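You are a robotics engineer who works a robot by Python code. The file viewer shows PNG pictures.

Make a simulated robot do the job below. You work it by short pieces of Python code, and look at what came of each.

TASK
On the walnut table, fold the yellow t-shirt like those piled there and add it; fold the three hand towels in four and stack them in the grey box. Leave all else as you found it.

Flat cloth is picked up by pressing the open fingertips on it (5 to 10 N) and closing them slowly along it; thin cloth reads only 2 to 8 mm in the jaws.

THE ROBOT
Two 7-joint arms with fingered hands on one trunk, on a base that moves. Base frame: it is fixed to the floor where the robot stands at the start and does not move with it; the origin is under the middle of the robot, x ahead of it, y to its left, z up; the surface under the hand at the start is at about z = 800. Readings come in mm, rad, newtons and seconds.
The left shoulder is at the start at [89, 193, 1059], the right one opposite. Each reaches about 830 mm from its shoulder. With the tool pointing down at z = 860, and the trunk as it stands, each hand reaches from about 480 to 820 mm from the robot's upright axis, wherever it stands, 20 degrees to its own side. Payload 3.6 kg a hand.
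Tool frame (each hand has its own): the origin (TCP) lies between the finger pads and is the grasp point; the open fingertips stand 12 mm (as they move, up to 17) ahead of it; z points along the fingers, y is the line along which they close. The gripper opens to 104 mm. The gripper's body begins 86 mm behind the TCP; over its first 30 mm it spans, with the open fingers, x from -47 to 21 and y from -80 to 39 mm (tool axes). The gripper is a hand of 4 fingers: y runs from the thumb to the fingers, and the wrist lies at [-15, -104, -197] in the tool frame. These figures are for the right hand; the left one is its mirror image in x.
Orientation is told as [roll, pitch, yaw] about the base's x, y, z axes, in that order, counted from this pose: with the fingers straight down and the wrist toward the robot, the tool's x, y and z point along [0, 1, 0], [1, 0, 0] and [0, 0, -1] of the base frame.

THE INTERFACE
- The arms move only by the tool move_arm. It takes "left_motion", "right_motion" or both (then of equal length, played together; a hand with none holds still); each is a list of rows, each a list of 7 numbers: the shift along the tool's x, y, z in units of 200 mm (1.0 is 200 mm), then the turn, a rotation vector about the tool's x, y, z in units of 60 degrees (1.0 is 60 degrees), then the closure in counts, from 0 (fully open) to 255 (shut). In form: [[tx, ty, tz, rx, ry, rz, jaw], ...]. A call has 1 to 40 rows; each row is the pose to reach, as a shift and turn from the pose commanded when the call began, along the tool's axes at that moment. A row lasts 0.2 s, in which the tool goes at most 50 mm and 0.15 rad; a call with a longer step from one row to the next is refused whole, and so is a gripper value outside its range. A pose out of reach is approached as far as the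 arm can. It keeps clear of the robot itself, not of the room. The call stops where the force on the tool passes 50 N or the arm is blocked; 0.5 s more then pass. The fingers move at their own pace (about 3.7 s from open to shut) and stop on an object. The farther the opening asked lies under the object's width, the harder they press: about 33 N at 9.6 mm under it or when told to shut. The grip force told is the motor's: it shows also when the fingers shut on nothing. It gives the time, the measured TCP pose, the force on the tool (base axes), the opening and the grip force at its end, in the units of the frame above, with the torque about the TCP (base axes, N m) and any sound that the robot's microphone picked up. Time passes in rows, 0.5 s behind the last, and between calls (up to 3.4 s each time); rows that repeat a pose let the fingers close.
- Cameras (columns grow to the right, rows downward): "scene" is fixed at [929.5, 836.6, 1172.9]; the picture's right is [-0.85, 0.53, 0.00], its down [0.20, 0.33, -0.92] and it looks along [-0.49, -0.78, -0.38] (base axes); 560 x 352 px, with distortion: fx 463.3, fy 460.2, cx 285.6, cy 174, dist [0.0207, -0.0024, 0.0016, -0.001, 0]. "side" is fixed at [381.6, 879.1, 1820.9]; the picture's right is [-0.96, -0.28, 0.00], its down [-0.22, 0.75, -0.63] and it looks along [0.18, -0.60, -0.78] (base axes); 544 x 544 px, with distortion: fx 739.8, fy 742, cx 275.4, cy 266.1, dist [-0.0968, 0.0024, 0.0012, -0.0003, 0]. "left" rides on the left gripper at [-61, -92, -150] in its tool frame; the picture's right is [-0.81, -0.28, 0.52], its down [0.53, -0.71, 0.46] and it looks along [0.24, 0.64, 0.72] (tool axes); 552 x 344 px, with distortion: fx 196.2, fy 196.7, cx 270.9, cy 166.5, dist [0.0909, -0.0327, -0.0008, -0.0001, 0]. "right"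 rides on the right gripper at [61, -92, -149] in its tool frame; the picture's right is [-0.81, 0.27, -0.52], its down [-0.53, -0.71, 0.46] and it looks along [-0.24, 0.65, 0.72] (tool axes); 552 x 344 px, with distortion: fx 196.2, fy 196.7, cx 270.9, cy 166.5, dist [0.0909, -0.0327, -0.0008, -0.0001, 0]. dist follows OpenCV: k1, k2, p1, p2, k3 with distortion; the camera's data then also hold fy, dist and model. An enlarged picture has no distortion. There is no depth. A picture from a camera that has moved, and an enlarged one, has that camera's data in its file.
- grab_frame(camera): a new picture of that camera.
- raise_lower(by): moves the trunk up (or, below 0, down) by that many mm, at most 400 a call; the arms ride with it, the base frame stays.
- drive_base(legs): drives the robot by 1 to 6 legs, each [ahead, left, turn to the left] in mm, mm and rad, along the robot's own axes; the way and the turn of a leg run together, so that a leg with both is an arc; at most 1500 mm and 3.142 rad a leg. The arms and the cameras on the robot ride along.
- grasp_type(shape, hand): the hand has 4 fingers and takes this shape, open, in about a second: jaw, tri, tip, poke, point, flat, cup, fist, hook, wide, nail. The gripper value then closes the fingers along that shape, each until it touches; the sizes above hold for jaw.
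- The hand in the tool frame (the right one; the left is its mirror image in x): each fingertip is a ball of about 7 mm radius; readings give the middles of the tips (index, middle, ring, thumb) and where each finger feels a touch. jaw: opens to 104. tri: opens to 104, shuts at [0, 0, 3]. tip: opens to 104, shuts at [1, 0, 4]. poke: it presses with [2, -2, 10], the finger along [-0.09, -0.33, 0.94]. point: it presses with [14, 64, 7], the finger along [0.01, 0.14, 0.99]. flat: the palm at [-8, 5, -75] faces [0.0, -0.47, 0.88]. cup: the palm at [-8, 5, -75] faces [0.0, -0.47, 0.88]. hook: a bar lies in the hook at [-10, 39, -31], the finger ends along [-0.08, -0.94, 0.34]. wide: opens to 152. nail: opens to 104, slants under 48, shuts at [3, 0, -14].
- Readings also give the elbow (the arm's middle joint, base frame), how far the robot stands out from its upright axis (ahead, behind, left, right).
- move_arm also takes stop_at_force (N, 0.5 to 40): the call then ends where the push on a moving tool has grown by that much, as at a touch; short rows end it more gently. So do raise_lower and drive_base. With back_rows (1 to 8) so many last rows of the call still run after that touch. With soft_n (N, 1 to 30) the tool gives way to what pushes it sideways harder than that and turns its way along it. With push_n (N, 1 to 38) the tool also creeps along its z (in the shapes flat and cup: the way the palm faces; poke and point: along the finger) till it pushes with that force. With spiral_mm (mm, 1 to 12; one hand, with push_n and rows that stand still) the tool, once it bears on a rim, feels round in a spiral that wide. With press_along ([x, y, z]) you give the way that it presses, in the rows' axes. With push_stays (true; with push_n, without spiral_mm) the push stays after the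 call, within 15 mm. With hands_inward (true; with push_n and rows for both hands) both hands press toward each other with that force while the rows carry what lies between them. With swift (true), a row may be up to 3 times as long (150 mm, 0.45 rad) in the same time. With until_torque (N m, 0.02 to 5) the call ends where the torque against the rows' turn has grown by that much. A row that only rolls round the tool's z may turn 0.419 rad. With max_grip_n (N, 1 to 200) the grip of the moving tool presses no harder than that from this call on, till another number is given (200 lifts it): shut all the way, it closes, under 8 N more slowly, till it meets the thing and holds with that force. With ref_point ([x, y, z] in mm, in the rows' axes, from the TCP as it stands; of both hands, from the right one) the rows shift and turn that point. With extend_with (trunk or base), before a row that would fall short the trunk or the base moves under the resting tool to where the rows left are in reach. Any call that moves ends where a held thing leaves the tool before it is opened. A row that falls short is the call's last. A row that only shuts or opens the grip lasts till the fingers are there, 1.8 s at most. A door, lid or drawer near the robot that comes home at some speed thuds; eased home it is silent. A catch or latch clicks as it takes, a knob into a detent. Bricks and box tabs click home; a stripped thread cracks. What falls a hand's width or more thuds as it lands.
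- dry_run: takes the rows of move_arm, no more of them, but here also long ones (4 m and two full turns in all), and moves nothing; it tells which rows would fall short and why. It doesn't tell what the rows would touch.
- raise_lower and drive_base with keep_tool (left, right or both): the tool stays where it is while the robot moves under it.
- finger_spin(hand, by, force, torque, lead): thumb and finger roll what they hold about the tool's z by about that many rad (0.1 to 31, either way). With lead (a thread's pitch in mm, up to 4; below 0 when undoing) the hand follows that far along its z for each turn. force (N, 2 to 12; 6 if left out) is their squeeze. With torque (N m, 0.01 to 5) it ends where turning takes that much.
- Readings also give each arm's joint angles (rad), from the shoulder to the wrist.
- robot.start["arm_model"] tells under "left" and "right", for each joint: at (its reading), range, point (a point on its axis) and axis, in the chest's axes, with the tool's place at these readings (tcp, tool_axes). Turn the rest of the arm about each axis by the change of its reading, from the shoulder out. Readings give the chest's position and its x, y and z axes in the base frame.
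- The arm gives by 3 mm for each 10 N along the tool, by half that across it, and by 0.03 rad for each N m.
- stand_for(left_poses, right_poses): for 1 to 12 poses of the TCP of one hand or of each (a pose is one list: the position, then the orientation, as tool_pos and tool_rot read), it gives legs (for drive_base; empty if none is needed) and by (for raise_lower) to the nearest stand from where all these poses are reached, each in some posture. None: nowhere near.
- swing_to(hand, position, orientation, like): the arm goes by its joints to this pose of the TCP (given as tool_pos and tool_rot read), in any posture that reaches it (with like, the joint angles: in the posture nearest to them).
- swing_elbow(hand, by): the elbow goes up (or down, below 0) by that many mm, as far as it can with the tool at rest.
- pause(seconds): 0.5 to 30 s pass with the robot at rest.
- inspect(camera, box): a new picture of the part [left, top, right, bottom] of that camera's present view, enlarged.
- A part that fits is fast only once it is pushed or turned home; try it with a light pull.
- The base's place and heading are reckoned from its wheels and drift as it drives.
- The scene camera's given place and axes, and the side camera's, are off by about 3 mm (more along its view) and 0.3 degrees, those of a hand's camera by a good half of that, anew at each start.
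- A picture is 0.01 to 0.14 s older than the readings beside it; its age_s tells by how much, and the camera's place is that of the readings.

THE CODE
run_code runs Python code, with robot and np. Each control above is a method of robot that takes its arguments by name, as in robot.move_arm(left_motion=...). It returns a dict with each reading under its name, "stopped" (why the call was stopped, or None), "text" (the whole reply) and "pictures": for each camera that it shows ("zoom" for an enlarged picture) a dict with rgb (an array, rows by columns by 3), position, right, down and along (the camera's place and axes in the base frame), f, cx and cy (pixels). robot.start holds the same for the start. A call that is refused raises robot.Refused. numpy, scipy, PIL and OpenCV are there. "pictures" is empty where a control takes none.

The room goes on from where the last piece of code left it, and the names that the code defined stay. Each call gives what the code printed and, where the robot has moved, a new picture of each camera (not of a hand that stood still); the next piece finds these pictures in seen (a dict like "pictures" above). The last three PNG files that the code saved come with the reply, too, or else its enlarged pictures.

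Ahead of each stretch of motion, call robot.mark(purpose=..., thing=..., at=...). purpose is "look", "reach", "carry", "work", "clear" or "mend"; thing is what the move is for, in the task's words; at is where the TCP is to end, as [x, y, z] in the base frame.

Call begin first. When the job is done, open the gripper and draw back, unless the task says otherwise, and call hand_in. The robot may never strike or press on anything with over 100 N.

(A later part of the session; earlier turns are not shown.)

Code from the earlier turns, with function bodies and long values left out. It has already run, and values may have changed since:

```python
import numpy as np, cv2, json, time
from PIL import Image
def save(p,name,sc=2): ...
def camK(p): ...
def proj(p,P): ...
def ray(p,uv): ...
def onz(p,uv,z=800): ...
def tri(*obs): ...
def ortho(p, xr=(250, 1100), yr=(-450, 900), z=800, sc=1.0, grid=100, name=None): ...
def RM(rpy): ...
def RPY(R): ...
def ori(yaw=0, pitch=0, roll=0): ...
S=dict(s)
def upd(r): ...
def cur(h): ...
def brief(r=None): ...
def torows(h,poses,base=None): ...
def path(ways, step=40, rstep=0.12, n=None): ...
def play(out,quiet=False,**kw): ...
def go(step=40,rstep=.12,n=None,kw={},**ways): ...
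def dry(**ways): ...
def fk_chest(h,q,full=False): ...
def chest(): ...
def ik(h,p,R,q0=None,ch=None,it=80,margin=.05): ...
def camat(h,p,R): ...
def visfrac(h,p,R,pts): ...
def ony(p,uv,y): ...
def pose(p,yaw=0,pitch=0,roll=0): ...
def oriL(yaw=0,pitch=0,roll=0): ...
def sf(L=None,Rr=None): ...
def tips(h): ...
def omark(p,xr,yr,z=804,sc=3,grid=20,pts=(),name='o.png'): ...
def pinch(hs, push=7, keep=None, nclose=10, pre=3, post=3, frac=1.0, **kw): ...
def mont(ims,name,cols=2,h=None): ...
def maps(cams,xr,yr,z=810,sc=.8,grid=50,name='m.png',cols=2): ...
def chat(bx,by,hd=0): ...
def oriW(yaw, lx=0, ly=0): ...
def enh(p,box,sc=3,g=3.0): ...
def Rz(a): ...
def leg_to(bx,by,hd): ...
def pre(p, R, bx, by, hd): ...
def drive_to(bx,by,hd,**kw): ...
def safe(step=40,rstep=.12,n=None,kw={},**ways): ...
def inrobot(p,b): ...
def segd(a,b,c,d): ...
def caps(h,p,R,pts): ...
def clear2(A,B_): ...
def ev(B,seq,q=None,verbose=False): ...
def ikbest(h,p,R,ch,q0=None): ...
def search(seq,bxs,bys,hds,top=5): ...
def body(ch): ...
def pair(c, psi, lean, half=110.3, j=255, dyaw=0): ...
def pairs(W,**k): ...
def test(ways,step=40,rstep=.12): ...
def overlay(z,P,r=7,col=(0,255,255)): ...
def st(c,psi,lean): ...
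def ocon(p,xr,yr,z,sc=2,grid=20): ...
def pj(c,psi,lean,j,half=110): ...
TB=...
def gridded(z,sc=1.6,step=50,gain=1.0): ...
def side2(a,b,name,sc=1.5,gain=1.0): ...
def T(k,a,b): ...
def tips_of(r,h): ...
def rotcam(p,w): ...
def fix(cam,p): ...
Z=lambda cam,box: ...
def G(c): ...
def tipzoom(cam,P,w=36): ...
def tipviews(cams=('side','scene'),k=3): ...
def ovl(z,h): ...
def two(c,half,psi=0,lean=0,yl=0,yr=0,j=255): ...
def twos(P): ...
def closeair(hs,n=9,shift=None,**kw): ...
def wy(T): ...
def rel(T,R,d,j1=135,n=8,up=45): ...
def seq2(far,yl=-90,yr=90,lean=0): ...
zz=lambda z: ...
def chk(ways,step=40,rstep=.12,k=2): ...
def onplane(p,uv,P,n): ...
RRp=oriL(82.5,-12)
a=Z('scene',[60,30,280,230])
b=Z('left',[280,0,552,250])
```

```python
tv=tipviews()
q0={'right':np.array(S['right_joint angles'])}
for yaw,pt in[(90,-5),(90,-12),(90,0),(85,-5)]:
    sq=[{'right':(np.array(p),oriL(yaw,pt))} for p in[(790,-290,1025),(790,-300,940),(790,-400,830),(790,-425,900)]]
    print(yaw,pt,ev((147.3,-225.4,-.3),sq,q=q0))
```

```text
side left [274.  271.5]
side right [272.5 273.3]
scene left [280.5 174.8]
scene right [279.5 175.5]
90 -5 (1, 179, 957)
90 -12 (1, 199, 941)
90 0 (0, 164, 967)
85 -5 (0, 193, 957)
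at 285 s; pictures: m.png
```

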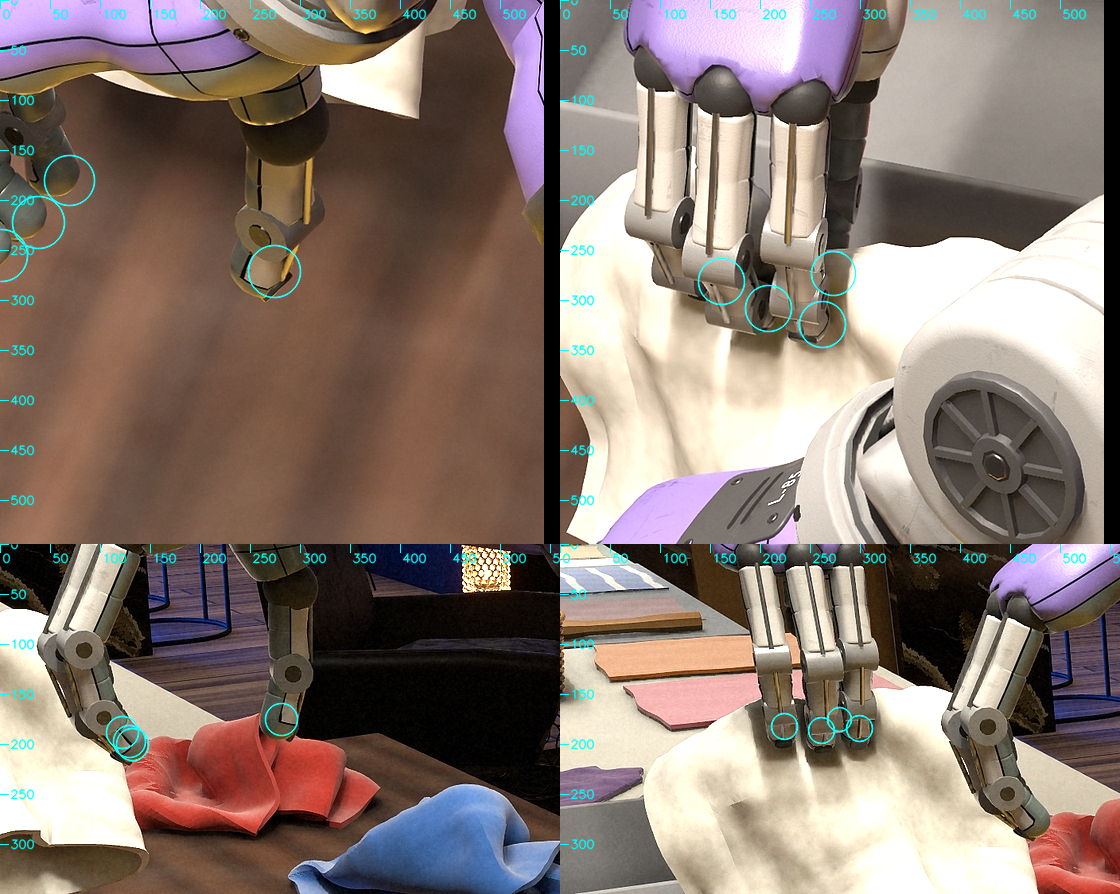

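```python
a=Z('scene',[45,55,215,165]);b=Z('left',[330,0,552,180]);c=Z('right',[120,140,380,335]);d=Z('side',[165,70,305,210])
mont([gridded(a,1.2),gridded(b,1.2),gridded(c,1.2),gridded(d,1.0)],'m.png')
```

```text
at 285 s; pictures: m.png
```

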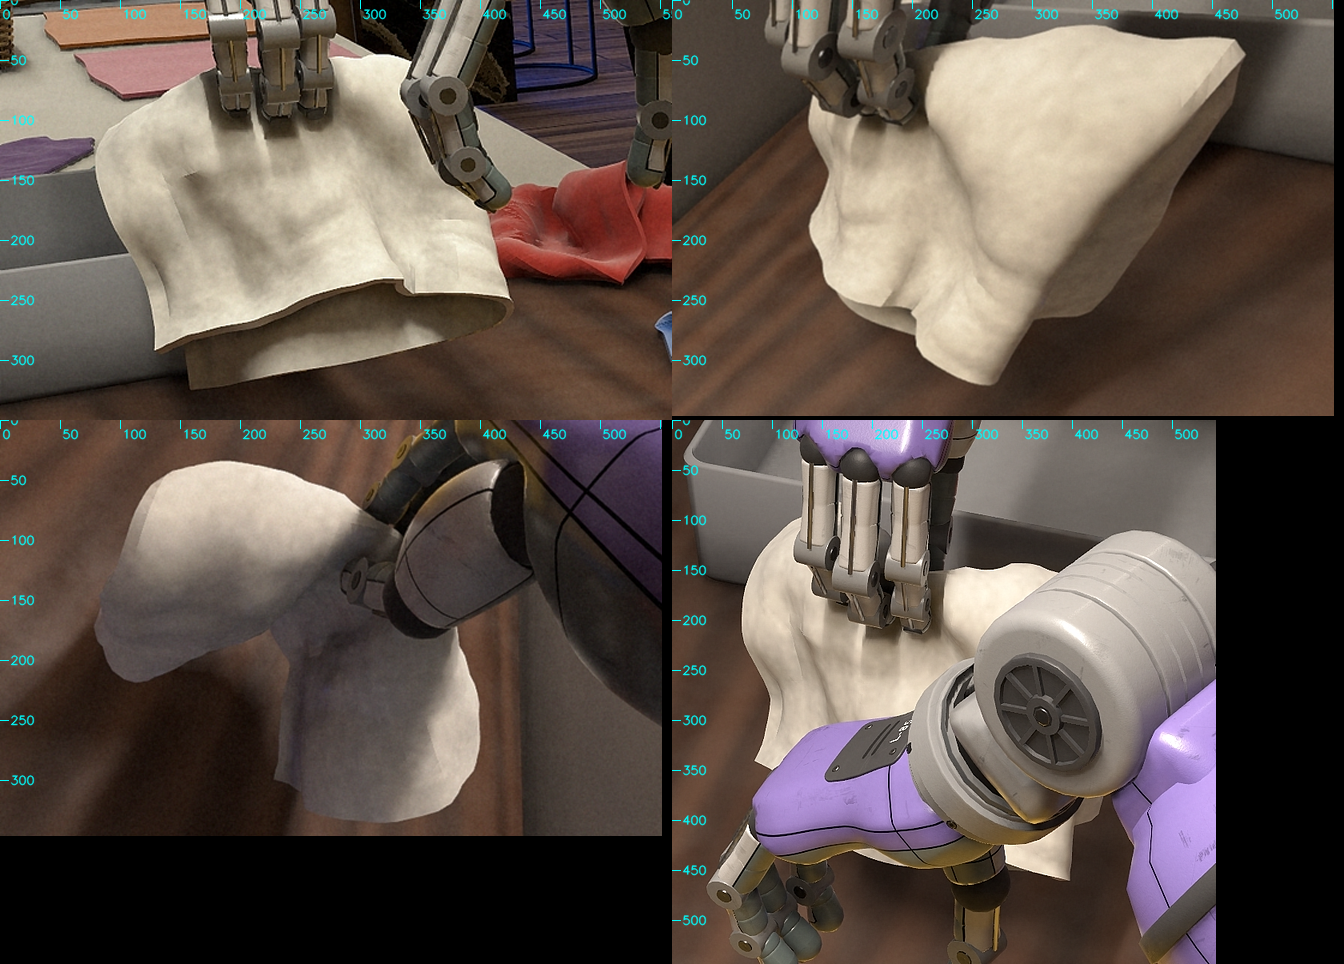

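```python
T=cur('right')[0]
for n,o in[('top near',[(a,(428,255)),(b,(268,320)),(d,(397,460))]),('top far',[(a,(129,293)),(d,(84,343))]),('fold near',[(b,(476,45)),(c,(118,75))]),('bot near',[(b,(358,260)),(c,(108,217))]),('bot near2',[(b,(358,260)),(c,(80,170))])]:
    X,e=tri(*o);print(n,np.round(X-T),np.round(e,1))
for z in(-90,-110,-130):print(z,np.round(onz(c,(230,298),T[2]+z)-T),np.round(onz(c,(228,175),T[2]+z)-T),np.round(onz(c,(108,217),T[2]+z)-T),np.round(onz(a,(158,324),T[2]+z)-T))
```

```text
top near [ -84.   49. -111.] [0.6 3.7 3.1]
top far [  85.   11. -115.] [1.8 1.8]
fold near [-85. -26.  -5.] [2.2 2.2]
bot near [ -64.  -38. -165.] [12.5 12.5]
bot near2 [ -84.  -23. -138.] [0. 0.]
-90 [ 25. -64. -90.] [ -4.  -3. -90.] [-55. -52. -90.] [ 90. 148. -90.]
-110 [  32.  -60. -110.] [   1.    6. -110.] [ -54.  -47. -110.] [  82.   91. -110.]
-130 [  40.  -56. -130.] [   6.   15. -130.] [ -53.  -42. -130.] [  74.   34. -130.]
at 285 s; pictures: none, as the robot has not moved
```

```python
robot.mark(purpose='carry',thing='white hand towel',at=[793,-345,900])
r=safe(step=30,right=[((775,-150,985),oriL(90,-10),255),((792,-250,942),oriL(90,-16),255),((793,-345,903),oriL(90,-14),255)]);brief()
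a=Z('scene',[0,50,200,190]);b=Z('side',[150,0,350,170]);c=Z('left',[380,0,552,140]);d=Z('right',[100,100,400,335])
mont([gridded(a,1.2),gridded(b,1.0),gridded(c,1.2),gridded(d,1.2)],'m.png')
```

```text
t 288.3 stopped None base [147.3, -225.4, -0.005] trunk [-291.0, 245.0]
  left [677.7, 157.1, 1000.0] [0.1, 0.0, -10.5] F [-0.3, 0.2, 0.1] w 49.0 g 0.2 elb [334.0, 263.0, 1058.0]
  right [793.0, -345.0, 902.7] [0.3, -14.1, 90.1] F [-0.4, 0.0, -0.3] w 12.0 g 15.3 elb [525.0, -539.0, 1042.0]
at 289 s; pictures: scene, right, side, m.png
```

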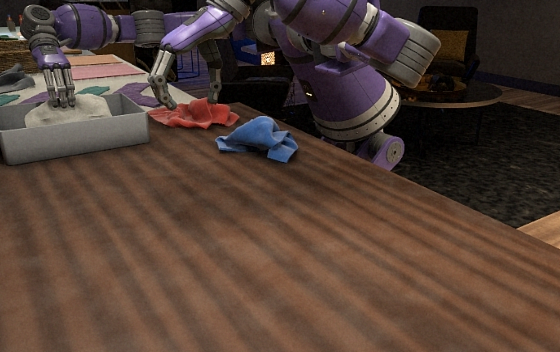

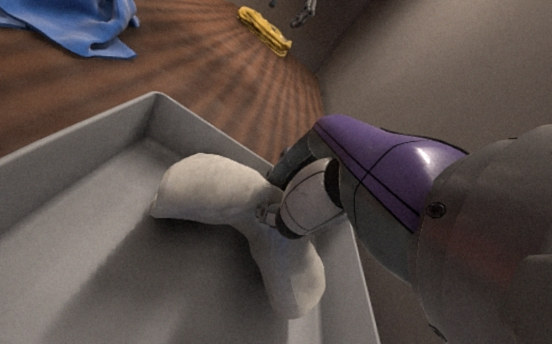

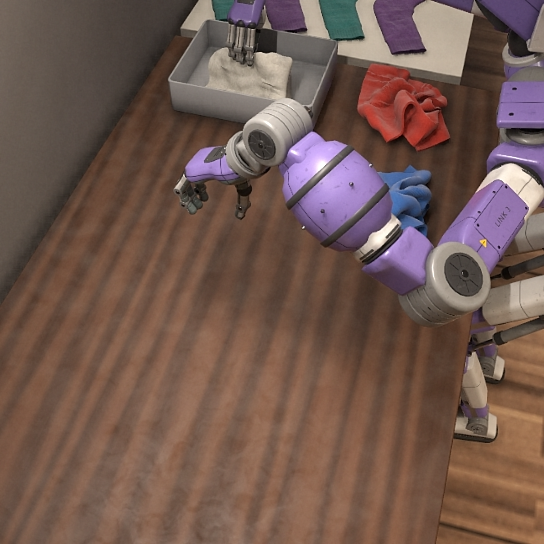

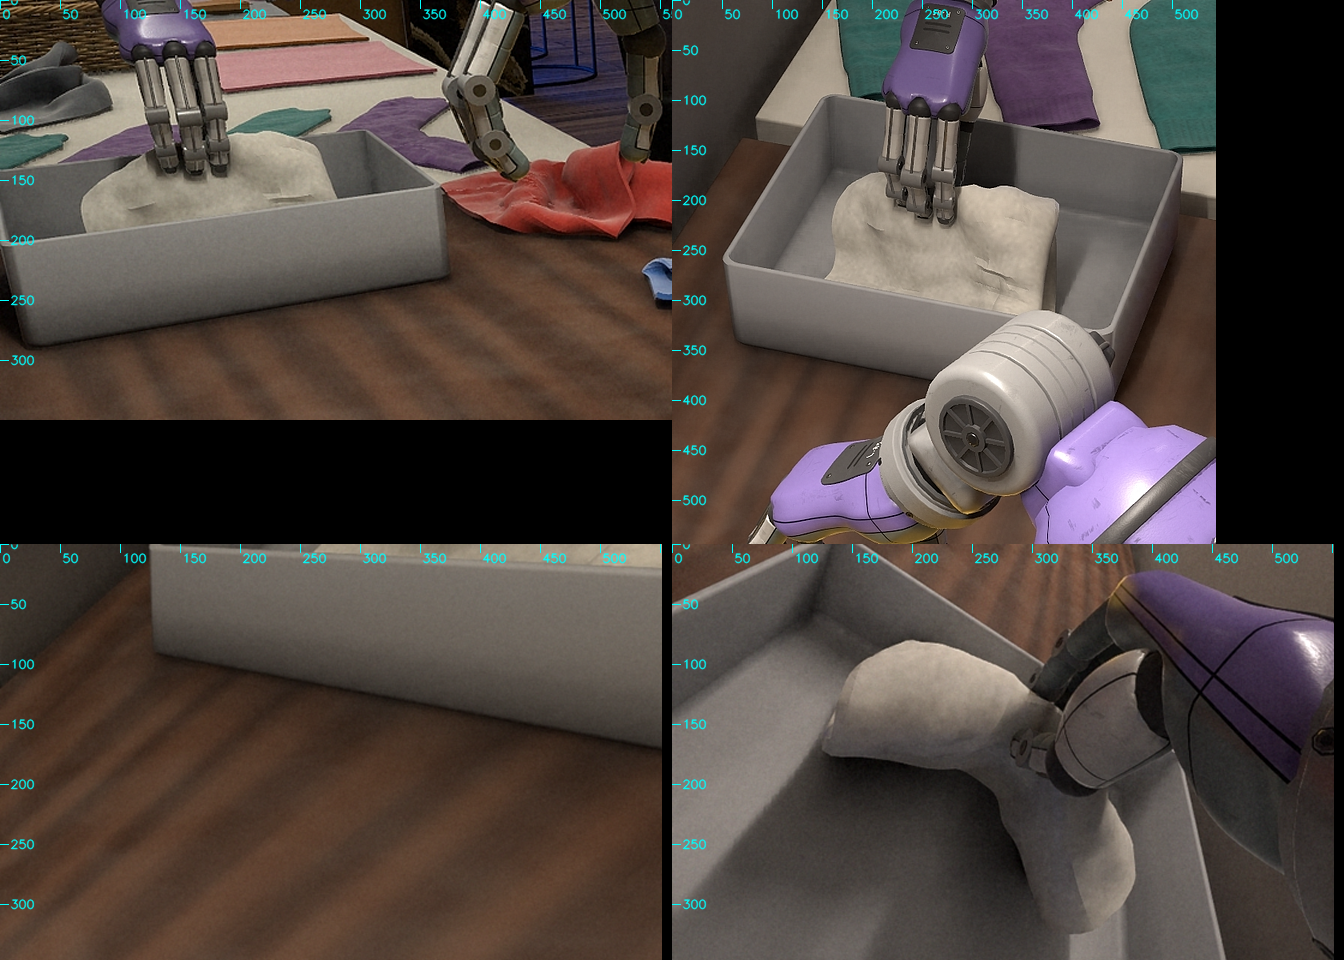

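```python
robot.mark(purpose='carry',thing='white hand towel',at=[793,-420,830])
r=safe(step=20,right=[((793,-392,872),oriL(90,-11),255),((793,-420,842),oriL(90,-7),255),((793,-421,830),oriL(90,-6),255)]);brief()
a=Z('scene',[0,50,200,190]);b=Z('side',[150,0,350,170]);d=Z('right',[100,100,400,335])
mont([gridded(b,1.2),gridded(d,1.2)],'m.png')
```

```text
t 290.6 stopped None base [147.3, -225.5, -0.005] trunk [-291.0, 245.0]
  left [677.4, 157.0, 1000.2] [0.1, 0.0, -10.5] F [-0.3, 0.0, 0.1] w 49.0 g 0.1 elb [335.0, 263.0, 1058.0]
  right [792.9, -421.3, 831.6] [-0.5, -6.1, 89.9] F [0.0, -0.4, 4.1] w 10.8 g 15.4 elb [517.0, -552.0, 1024.0]
at 291 s; pictures: scene, right, side, m.png
```

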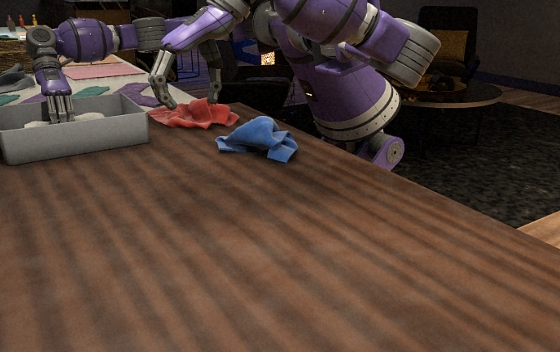

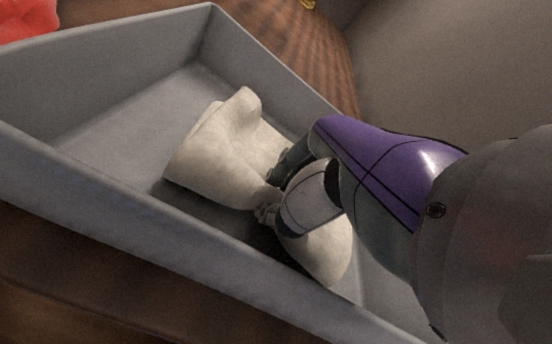

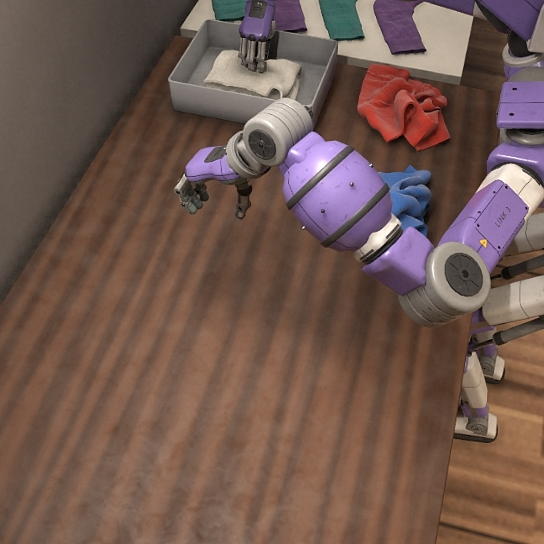

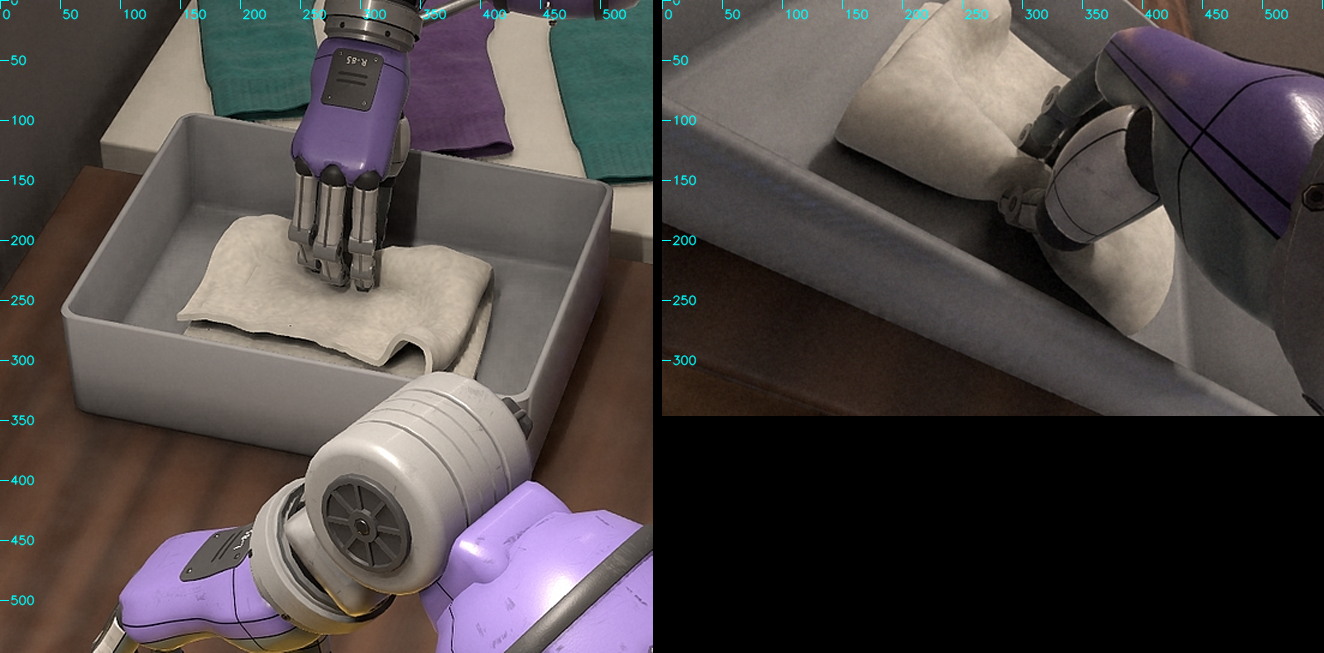

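```python
p,R=cur('right')
robot.mark(purpose='clear',thing='white hand towel',at=[793,-425,905])
r=play({'right':rel(p+zz(1),R,np.array([0,-9,0.]),j1=150,n=7,up=70)},quiet=True);brief()
b=Z('side',[150,0,350,170]);d=Z('right',[100,100,400,335])
mont([gridded(b,1.2),gridded(d,1.2)],'m.png')
maps(['side','right'],(620,980),(-520,-240),z=820,sc=2,grid=20,name='o.png',cols=2)
```

```text
t 293.2 stopped None base [147.2, -225.4, -0.005] trunk [-291.0, 245.0]
  left [677.7, 157.1, 999.9] [0.1, 0.0, -10.5] F [-0.2, 0.0, -0.1] w 49.0 g 0.0 elb [334.0, 263.0, 1059.0]
  right [793.2, -430.0, 903.9] [-0.4, -5.9, 89.9] F [0.1, 0.2, 0.0] w 42.3 g 0.0 elb [518.0, -554.0, 1063.0]
at 293 s; pictures: scene, right, side, m.png, o.png
```

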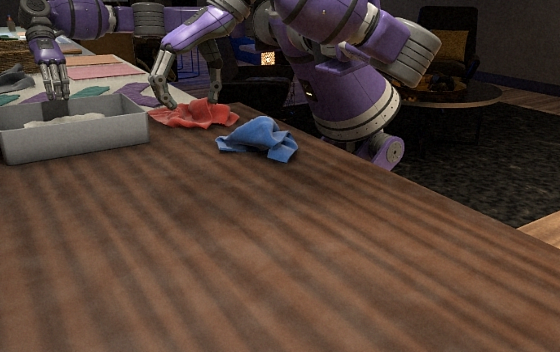

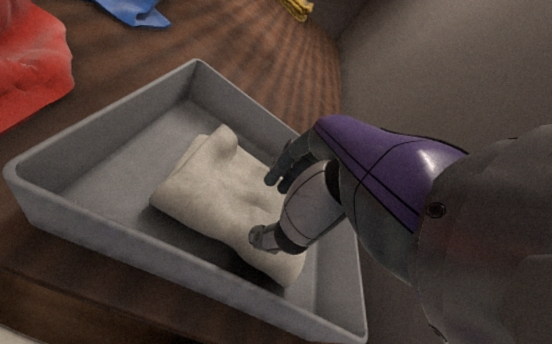

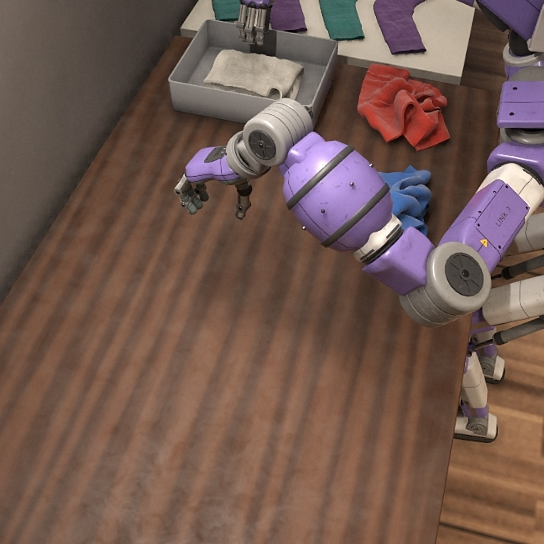

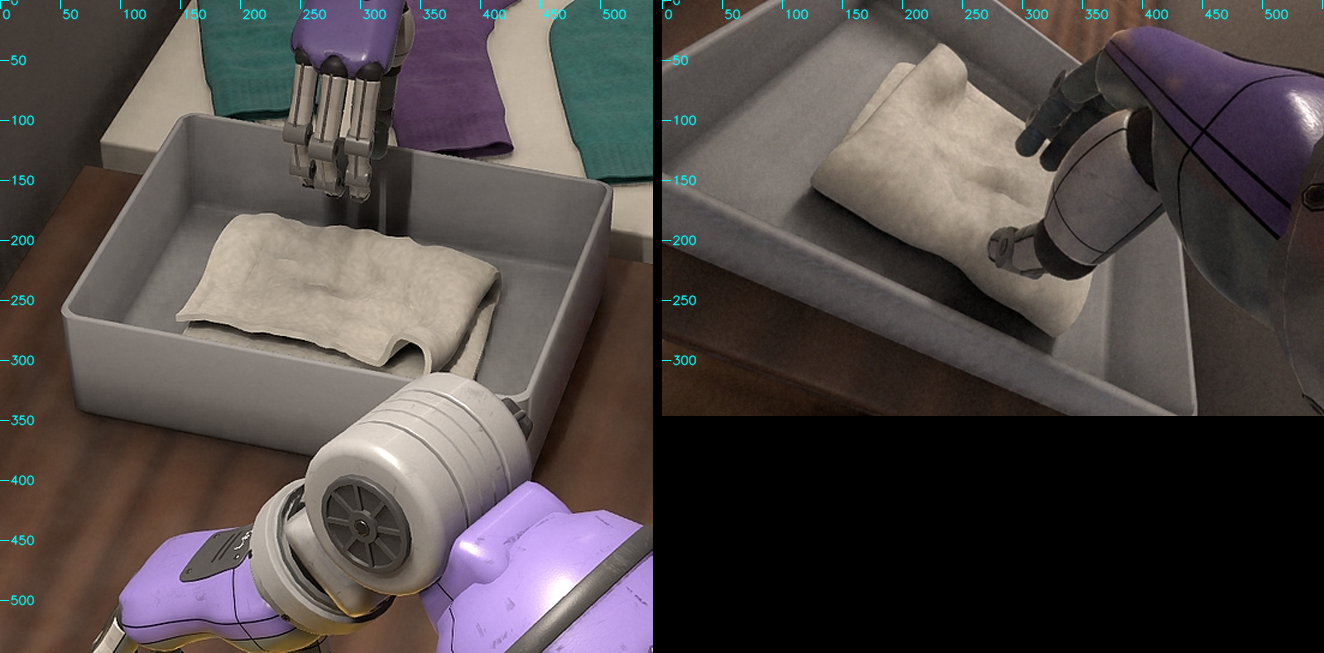

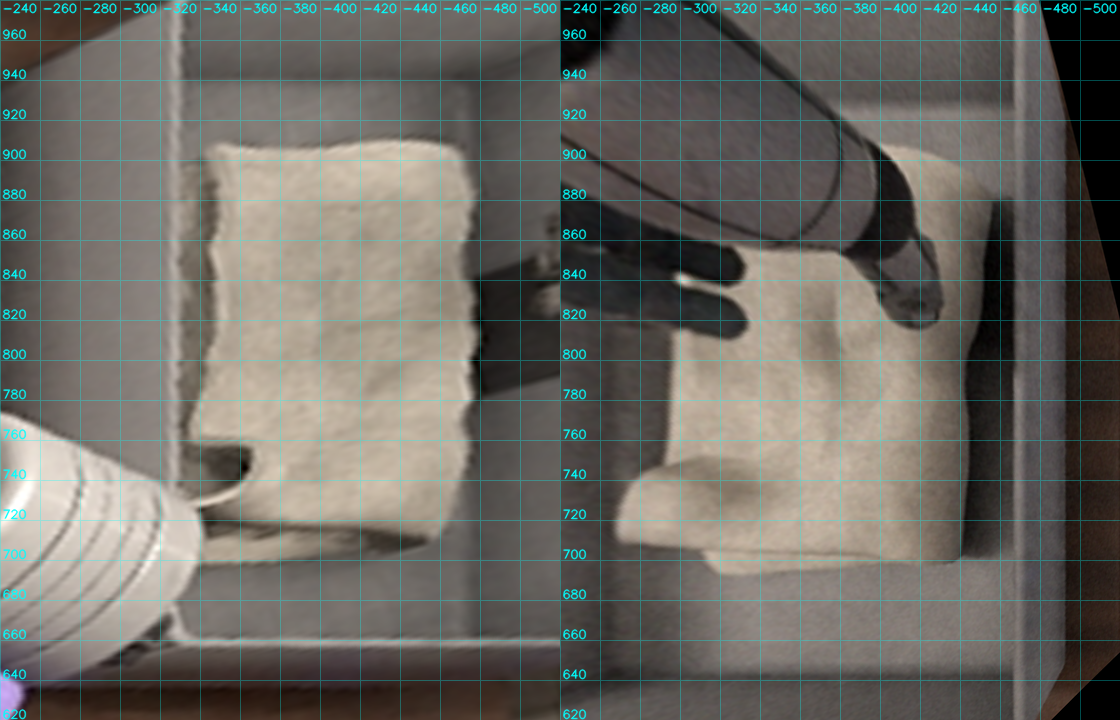

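```python
print(tri((b,(340,283)),(d,(237,38))))
print(tri((b,(148,266)),(Z('scene',[0,90,100,150]),(0,0))) if 0 else '')
for z in(845,855,865): print(np.round(onz(b,(340,283),z)),np.round(onz(d,(237,38),z)),np.round(onz(d,(235,95),z-12)))
```

```text
(array([ 725.98437163, -315.18955231,  860.94032533]), [7.367965537641558, 7.367965537641636])

[ 739. -335.  845.] [ 718. -299.  845.] [ 745. -352.  833.]
[ 736. -323.  855.] [ 718. -311.  855.] [ 744. -361.  843.]
[ 732. -310.  865.] [ 719. -323.  865.] [ 744. -370.  853.]
at 293 s; pictures: none, as the robot has not moved
```

```python
Rp=oriL(90,3)
robot.mark(purpose='work',thing='white hand towel',at=[708,-356,836])
r=safe(step=20,right=[((750,-380,895),oriL(90,-1),150),((733,-357,868),Rp,150),((716,-356,846),Rp,150),((708,-356,834),Rp,150)],kw=dict(stop_at_force=5) if 0 else {});brief()
robot.mark(purpose='clear',thing='white hand towel',at=[700,-345,930])
r=safe(step=30,right=[((707,-354,875),Rp,150),((700,-340,935),oriL(80,0),150)]);brief()
b=Z('side',[150,0,350,170]);d=Z('right',[100,100,400,335])
mont([gridded(b,1.2),gridded(d,1.2)],'m.png')
```

```text
t 295.5 stopped None base [147.3, -225.4, -0.005] trunk [-291.0, 245.0]
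  left [677.7, 157.1, 1000.0] [0.1, 0.0, -10.5] F [-0.3, 0.0, 0.2] w 49.0 g 0.1 elb [334.0, 263.0, 1058.0]
  right [707.7, -355.5, 835.1] [0.2, 2.7, 90.2] F [1.1, 0.2, 1.7] w 42.6 g 0.1 elb [482.0, -611.0, 1033.0]
t 297.0 stopped None base [147.3, -225.4, -0.005] trunk [-291.0, 245.0]
  left [677.8, 157.1, 999.9] [0.1, 0.0, -10.5] F [-0.1, 0.0, 0.1] w 49.0 g 0.1 elb [334.0, 263.0, 1059.0]
  right [700.4, -339.4, 934.6] [-0.3, 0.1, 80.0] F [0.4, 0.0, -0.1] w 42.8 g 0.0 elb [475.0, -622.0, 1074.0]
at 297 s; pictures: scene, right, side, m.png
```

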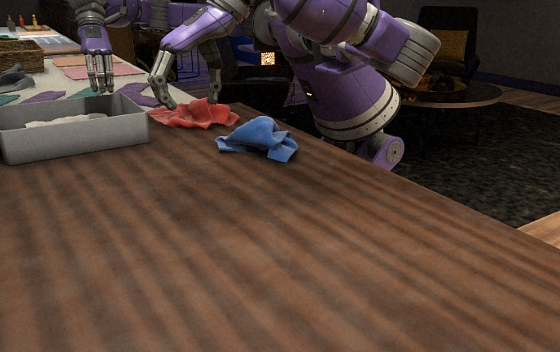

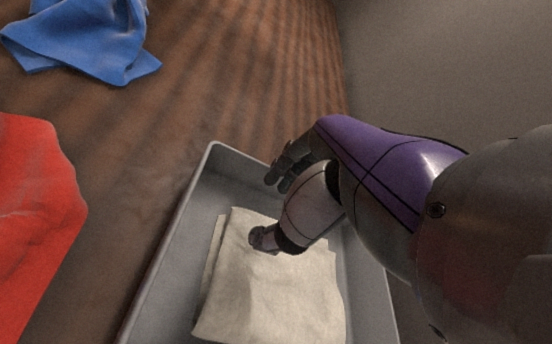

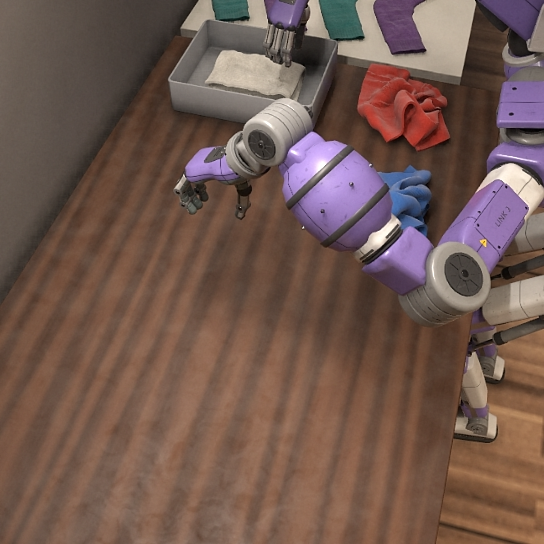

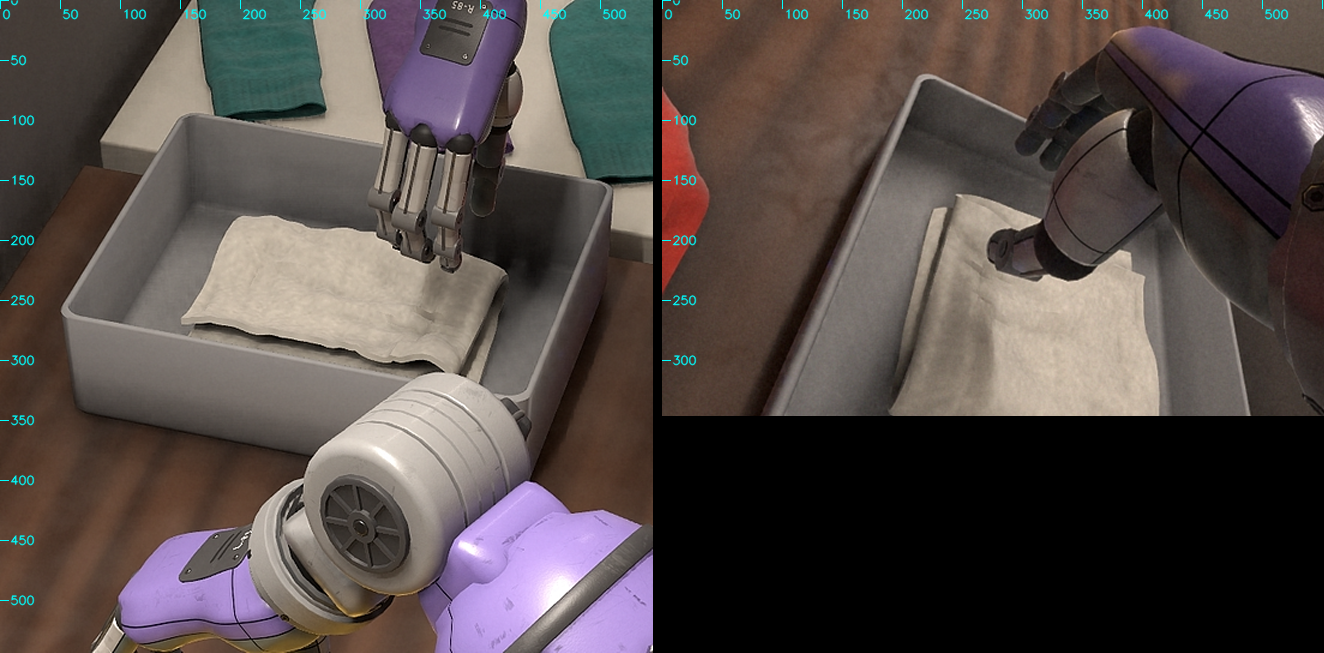

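```python
print(TB.keys())
b1=Z('right',[0,0,175,110]);b2=Z('scene',[208,108,308,170])
TB['b_r1']=b1;TB['b_sc2']=b2
TB['r_r1']=Z('right',[0,100,130,344])
mont([gridded(b1,1.6,gain=1.3),gridded(b2,1.6,gain=1.3)],'m.png',1)
for k in TB: print(k,TB[k]['rgb'].shape,np.round(TB[k]['position']))
```

```text
dict_keys(['w_side', 'w_scene', 'b_side', 'b_scene', 'r_side', 'r_scene'])
w_side (544, 544, 3) [ 382.  879. 1821.]
w_scene (350, 560, 3) [ 930.  837. 1173.]
b_side (544, 544, 3) [ 382.  879. 1821.]
b_scene (350, 560, 3) [ 930.  837. 1173.]
r_side (544, 544, 3) [ 382.  879. 1821.]
r_scene (350, 560, 3) [ 930.  837. 1173.]
b_r1 (347, 552, 3) [ 623. -418. 1084.]
b_sc2 (350, 560, 3) [ 930.  837. 1173.]
r_r1 (347, 552, 3) [ 623. -418. 1084.]
at 297 s; pictures: m.png
```

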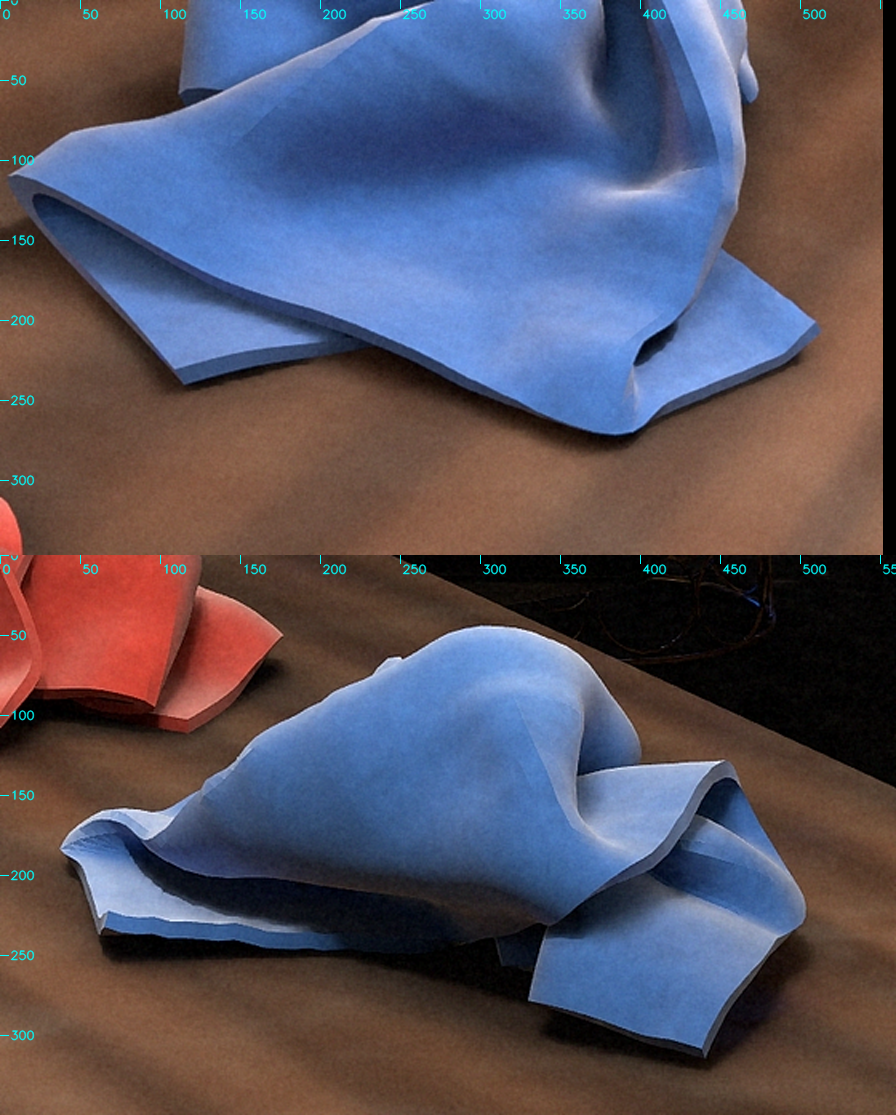

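```python
bs=TB['b_side']
Image.fromarray(gridded(bs,1.8,gain=1.3)).save('m.png')
print('Cfar',tri((b1,(510,203)),(b2,(64,228))))
for uv in[(114,232),(510,203),(390,268),(8,108),(220,212),(450,155)]: print(uv,np.round(onz(b1,uv,804)),np.round(onz(b1,uv,825)))
for uv in[(64,228),(38,185),(330,277),(440,308),(315,258),(220,240)]: print(uv,np.round(onz(b2,uv,804)),np.round(onz(b2,uv,825)))
maps([bs,b1,b2],(340,580),(-290,90),z=804,sc=1.7,grid=20,name='o.png',cols=2)
```

```text
Cfar (array([523.12049056, -97.69244712, 811.59632416]), [2.670207980176247, 2.670207980176313])
(114, 232) [ 422. -220.  804.] [ 437. -235.  825.]
(510, 203) [517. -87. 804.] [ 525. -112.  825.]
(390, 268) [ 498. -172.  804.] [ 507. -191.  825.]
(8, 108) [ 366. -186.  804.] [ 386. -203.  825.]
(220, 212) [ 438. -187.  804.] [ 452. -204.  825.]
(450, 155) [480. -76. 804.] [ 491. -102.  825.]
(64, 228) [ 518. -114.  804.] [542. -60. 825.]
(38, 185) [ 505. -171.  804.] [ 529. -114.  825.]
(330, 277) [452.  -7. 804.] [479.  41. 825.]
(440, 308) [432.  45. 804.] [460.  90. 825.]
(315, 258) [446. -29. 804.] [474.  21. 825.]
(220, 240) [469. -67. 804.] [496. -16. 825.]
at 297 s; pictures: m.png, o.png
```

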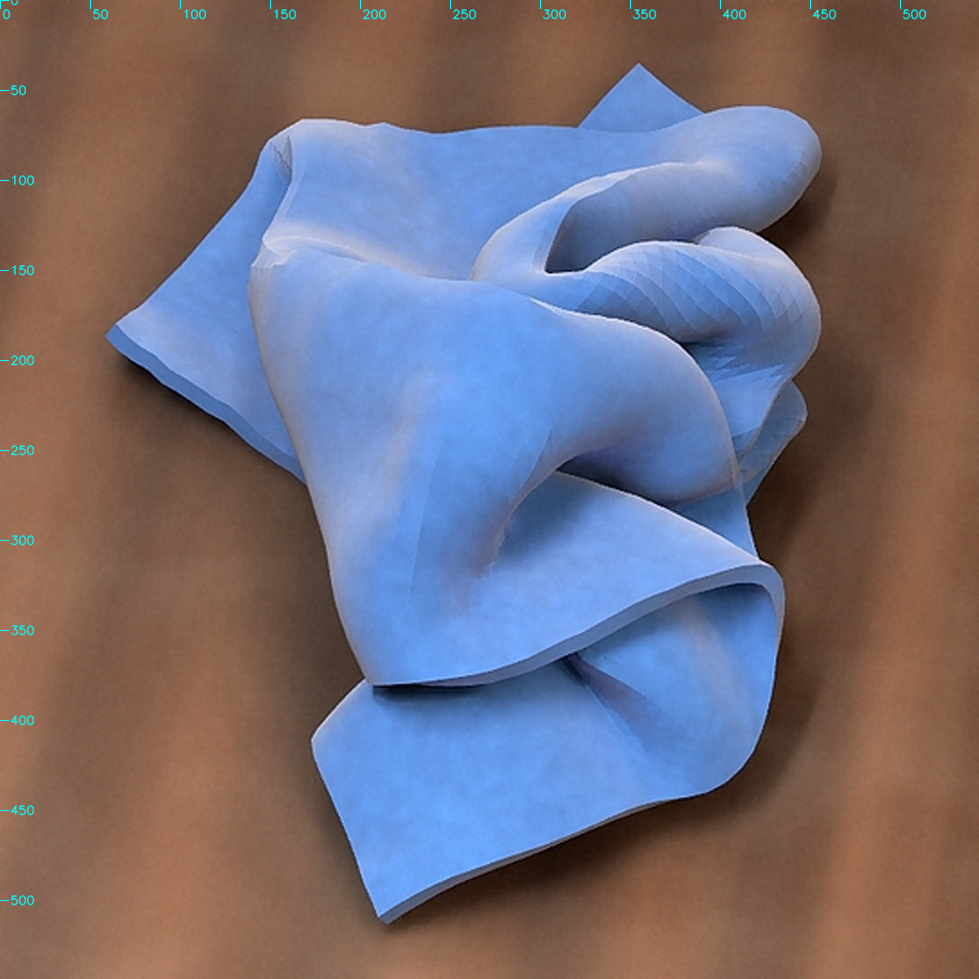

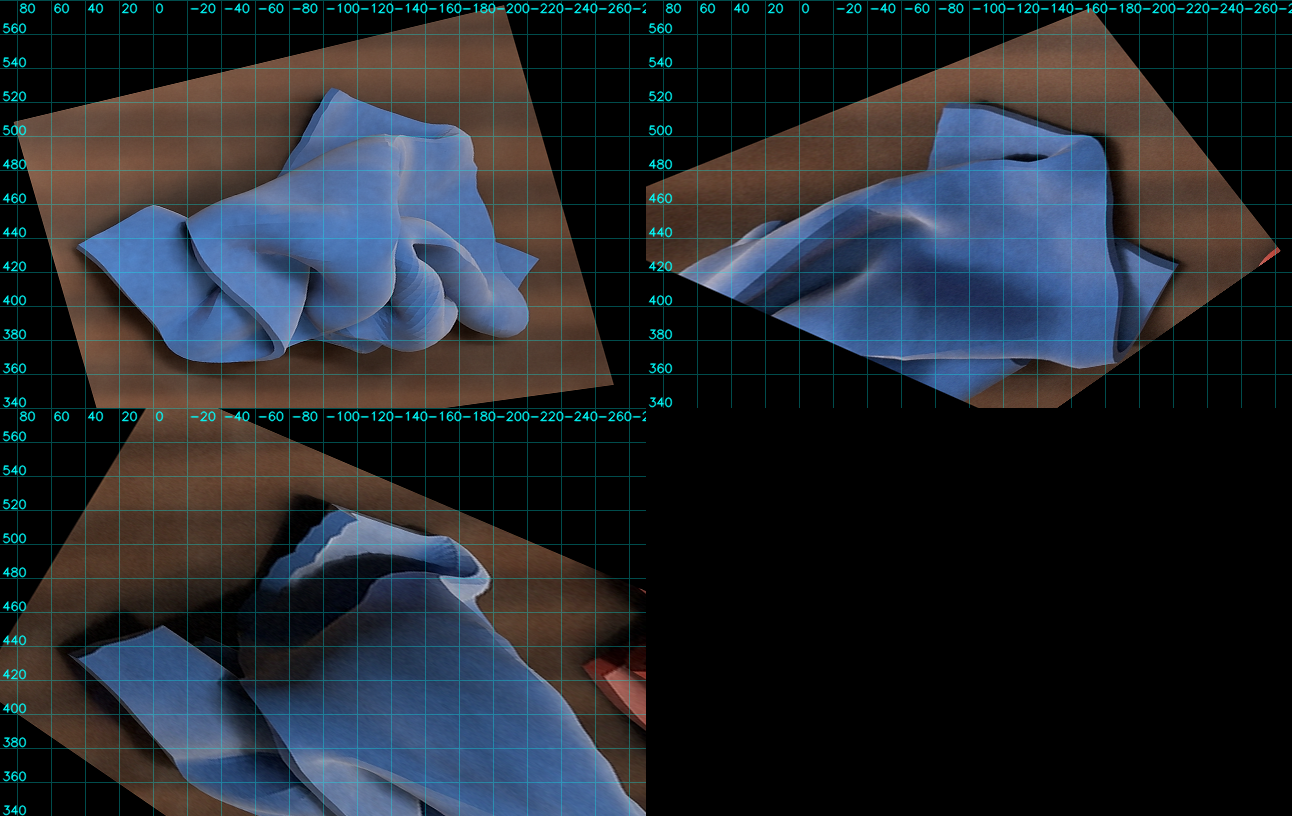

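```python
A=lambda *a:np.array(a,float)
def seqB(cy,x0):
    s=[{'left':(A(432,22,815),oriL(-75,-3)),'right':(A(530,-150,920),oriL(30,5))},
       {'left':(A(410,140,1030),oriL(-40,0)),'right':(A(510,-105,815),oriL(30,8))}]
    for x,z in[(x0-20,1130),(x0,1050),(x0-140,935),(x0-20,820)]:
        s.append({'left':(A(x,cy+170,z),oriL(0,3)),'right':(A(x,cy-170,z),oriL(0,3))})
    for y,z in[(180,815),(0,990),(-165,825)]:
        s.append({'right':(A(x0-68,cy+y,z),oriL(90,0))})
    return s
for B in[(-110,-20,0),(-80,-20,0),(-140,-20,0),(-110,20,0),(-110,-60,0)]:
    for cy,x0 in[(0,560),(0,520),(-30,540)]:
        print(B,cy,x0,ev(B,seqB(cy,x0),q={'left':np.array(S['left_joint angles']),'right':np.array(S['right_joint angles'])}))
```

```text
(-110, -20, 0) 0 560 (2, 121, 891)
(-110, -20, 0) 0 520 (1, 123, 891)
(-110, -20, 0) -30 540 (1, 136, 891)
(-80, -20, 0) 0 560 (1, 129, 890)
(-80, -20, 0) 0 520 (1, 106, 890)
(-80, -20, 0) -30 540 (1, 125, 890)
(-140, -20, 0) 0 560 (23, 121, 894)
(-140, -20, 0) 0 520 (1, 136, 894)
(-140, -20, 0) -30 540 (1, 136, 894)
(-110, 20, 0) 0 560 (1, 136, 889)
(-110, 20, 0) 0 520 (1, 126, 889)
(-110, 20, 0) -30 540 (1, 123, 889)
(-110, -60, 0) 0 560 (21, 121, 895)
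(-110, -60, 0) 0 520 (1, 103, 895)
(-110, -60, 0) -30 540 (1, 131, 895)
at 297 s; pictures: none, as the robot has not moved
```

```python
robot.mark(purpose='reach',thing='blue hand towel',at=[424,32,850])
r=drive_to(-100,-10,0);brief()
RB2=oriL(-100,-4)
ways=dict(left=[((440,200,960),oriL(-50,-2),160),((428,70,905),oriL(-90,-4),162),((424,33,850),RB2,162)],
          right=[((500,-150,945),oriL(58,3),160),((545,-160,940),oriL(35,8),165),((555,-150,925),oriL(25,10),170)])
print(chk(ways))
```

```text
>> ['stops so far: 1']
t 299.6 stopped None base [-100.2, -9.8, -0.007] trunk [-291.0, 245.0]
  left [431.5, 371.8, 999.8] [0.1, 0.1, -10.6] F [-0.4, -0.2, -0.2] w 49.0 g 0.0 elb [88.0, 479.0, 1059.0]
  right [453.0, -124.8, 933.9] [-0.2, 0.1, 79.9] F [0.5, -0.2, 0.2] w 42.8 g 0.1 elb [226.0, -406.0, 1073.9]
(15, (0, 153, 902), 'every row is in reach\nleft fingertips at the last pose, as now bent (base frame): [[412.0, 3.0, 849.0], [429.0, 0.0, 849.0], [446.0, -4.0, 852.0], [429.0, 66.0, 845.0]]\nright fingertips at the last pose, as now bent (base frame): [[577.0, -133.0, 916.0], [585.0, -148.0, 917.0], [592.0, -163.0, 921.0], [527.0, -162.0, 928.0]]')
at 300 s; pictures: scene, right, left, side
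```

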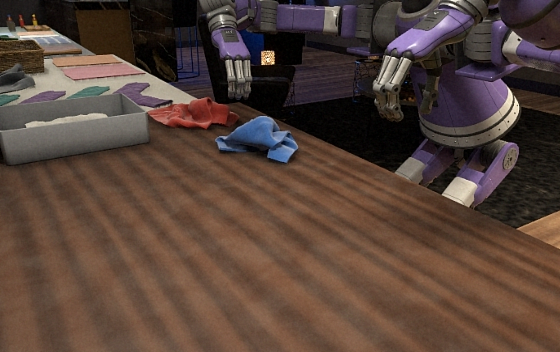

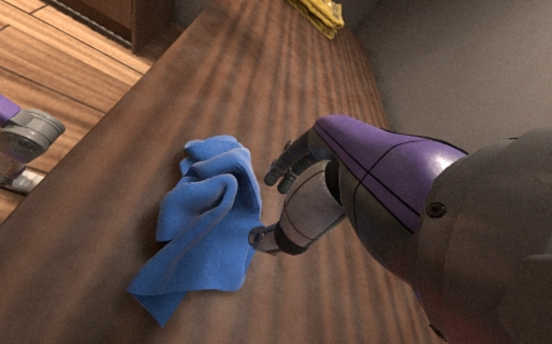

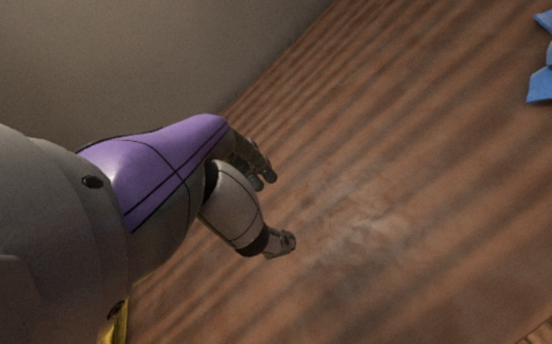

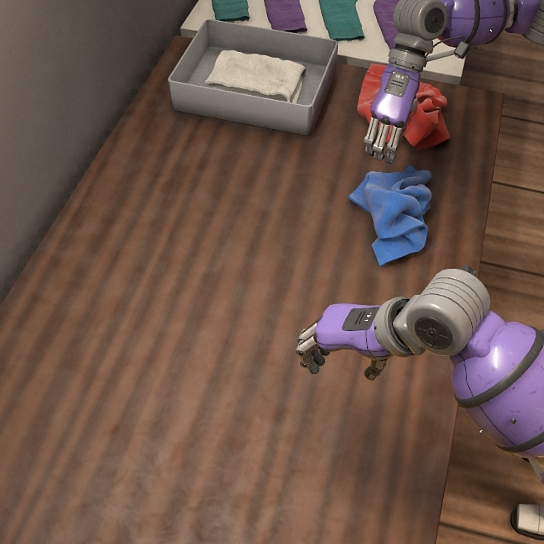

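```python
TB['b_r2']=Z('right',[110,120,290,335])
r=safe(**ways);brief();print(np.round(tips('left')))
a=Z('scene',[208,98,318,172]);b=Z('left',[170,120,380,320]);c=Z('right',[60,60,330,335]);d=Z('side',[330,160,450,280])
mont([gridded(a,1.2,gain=1.2),gridded(b,1.2,gain=1.3),gridded(c,1.2,gain=1.2),gridded(TB['b_r2'],1.2,gain=1.2)],'m.png')
maps([a,b,c,d],(340,560),(-120,100),z=805,sc=2.5,grid=20,name='o.png',cols=2)
```

```text
t 303.5 stopped None base [-100.5, -9.5, -0.007] trunk [-291.0, 245.0]
  left [423.8, 33.2, 850.6] [-0.1, -4.0, -100.0] F [-0.4, -0.3, -0.1] w 38.6 g 0.1 elb [248.0, 330.0, 966.0]
  right [554.5, -149.2, 925.2] [-0.1, 10.0, 25.2] F [0.1, 0.2, 0.4] w 35.9 g 0.1 elb [259.0, -351.0, 1109.0]
[[414.   8. 848.]
 [430.   4. 849.]
 [447.   2. 851.]
 [428.  59. 845.]]
at 304 s; pictures: scene, right, left, side, m.png, o.png
```

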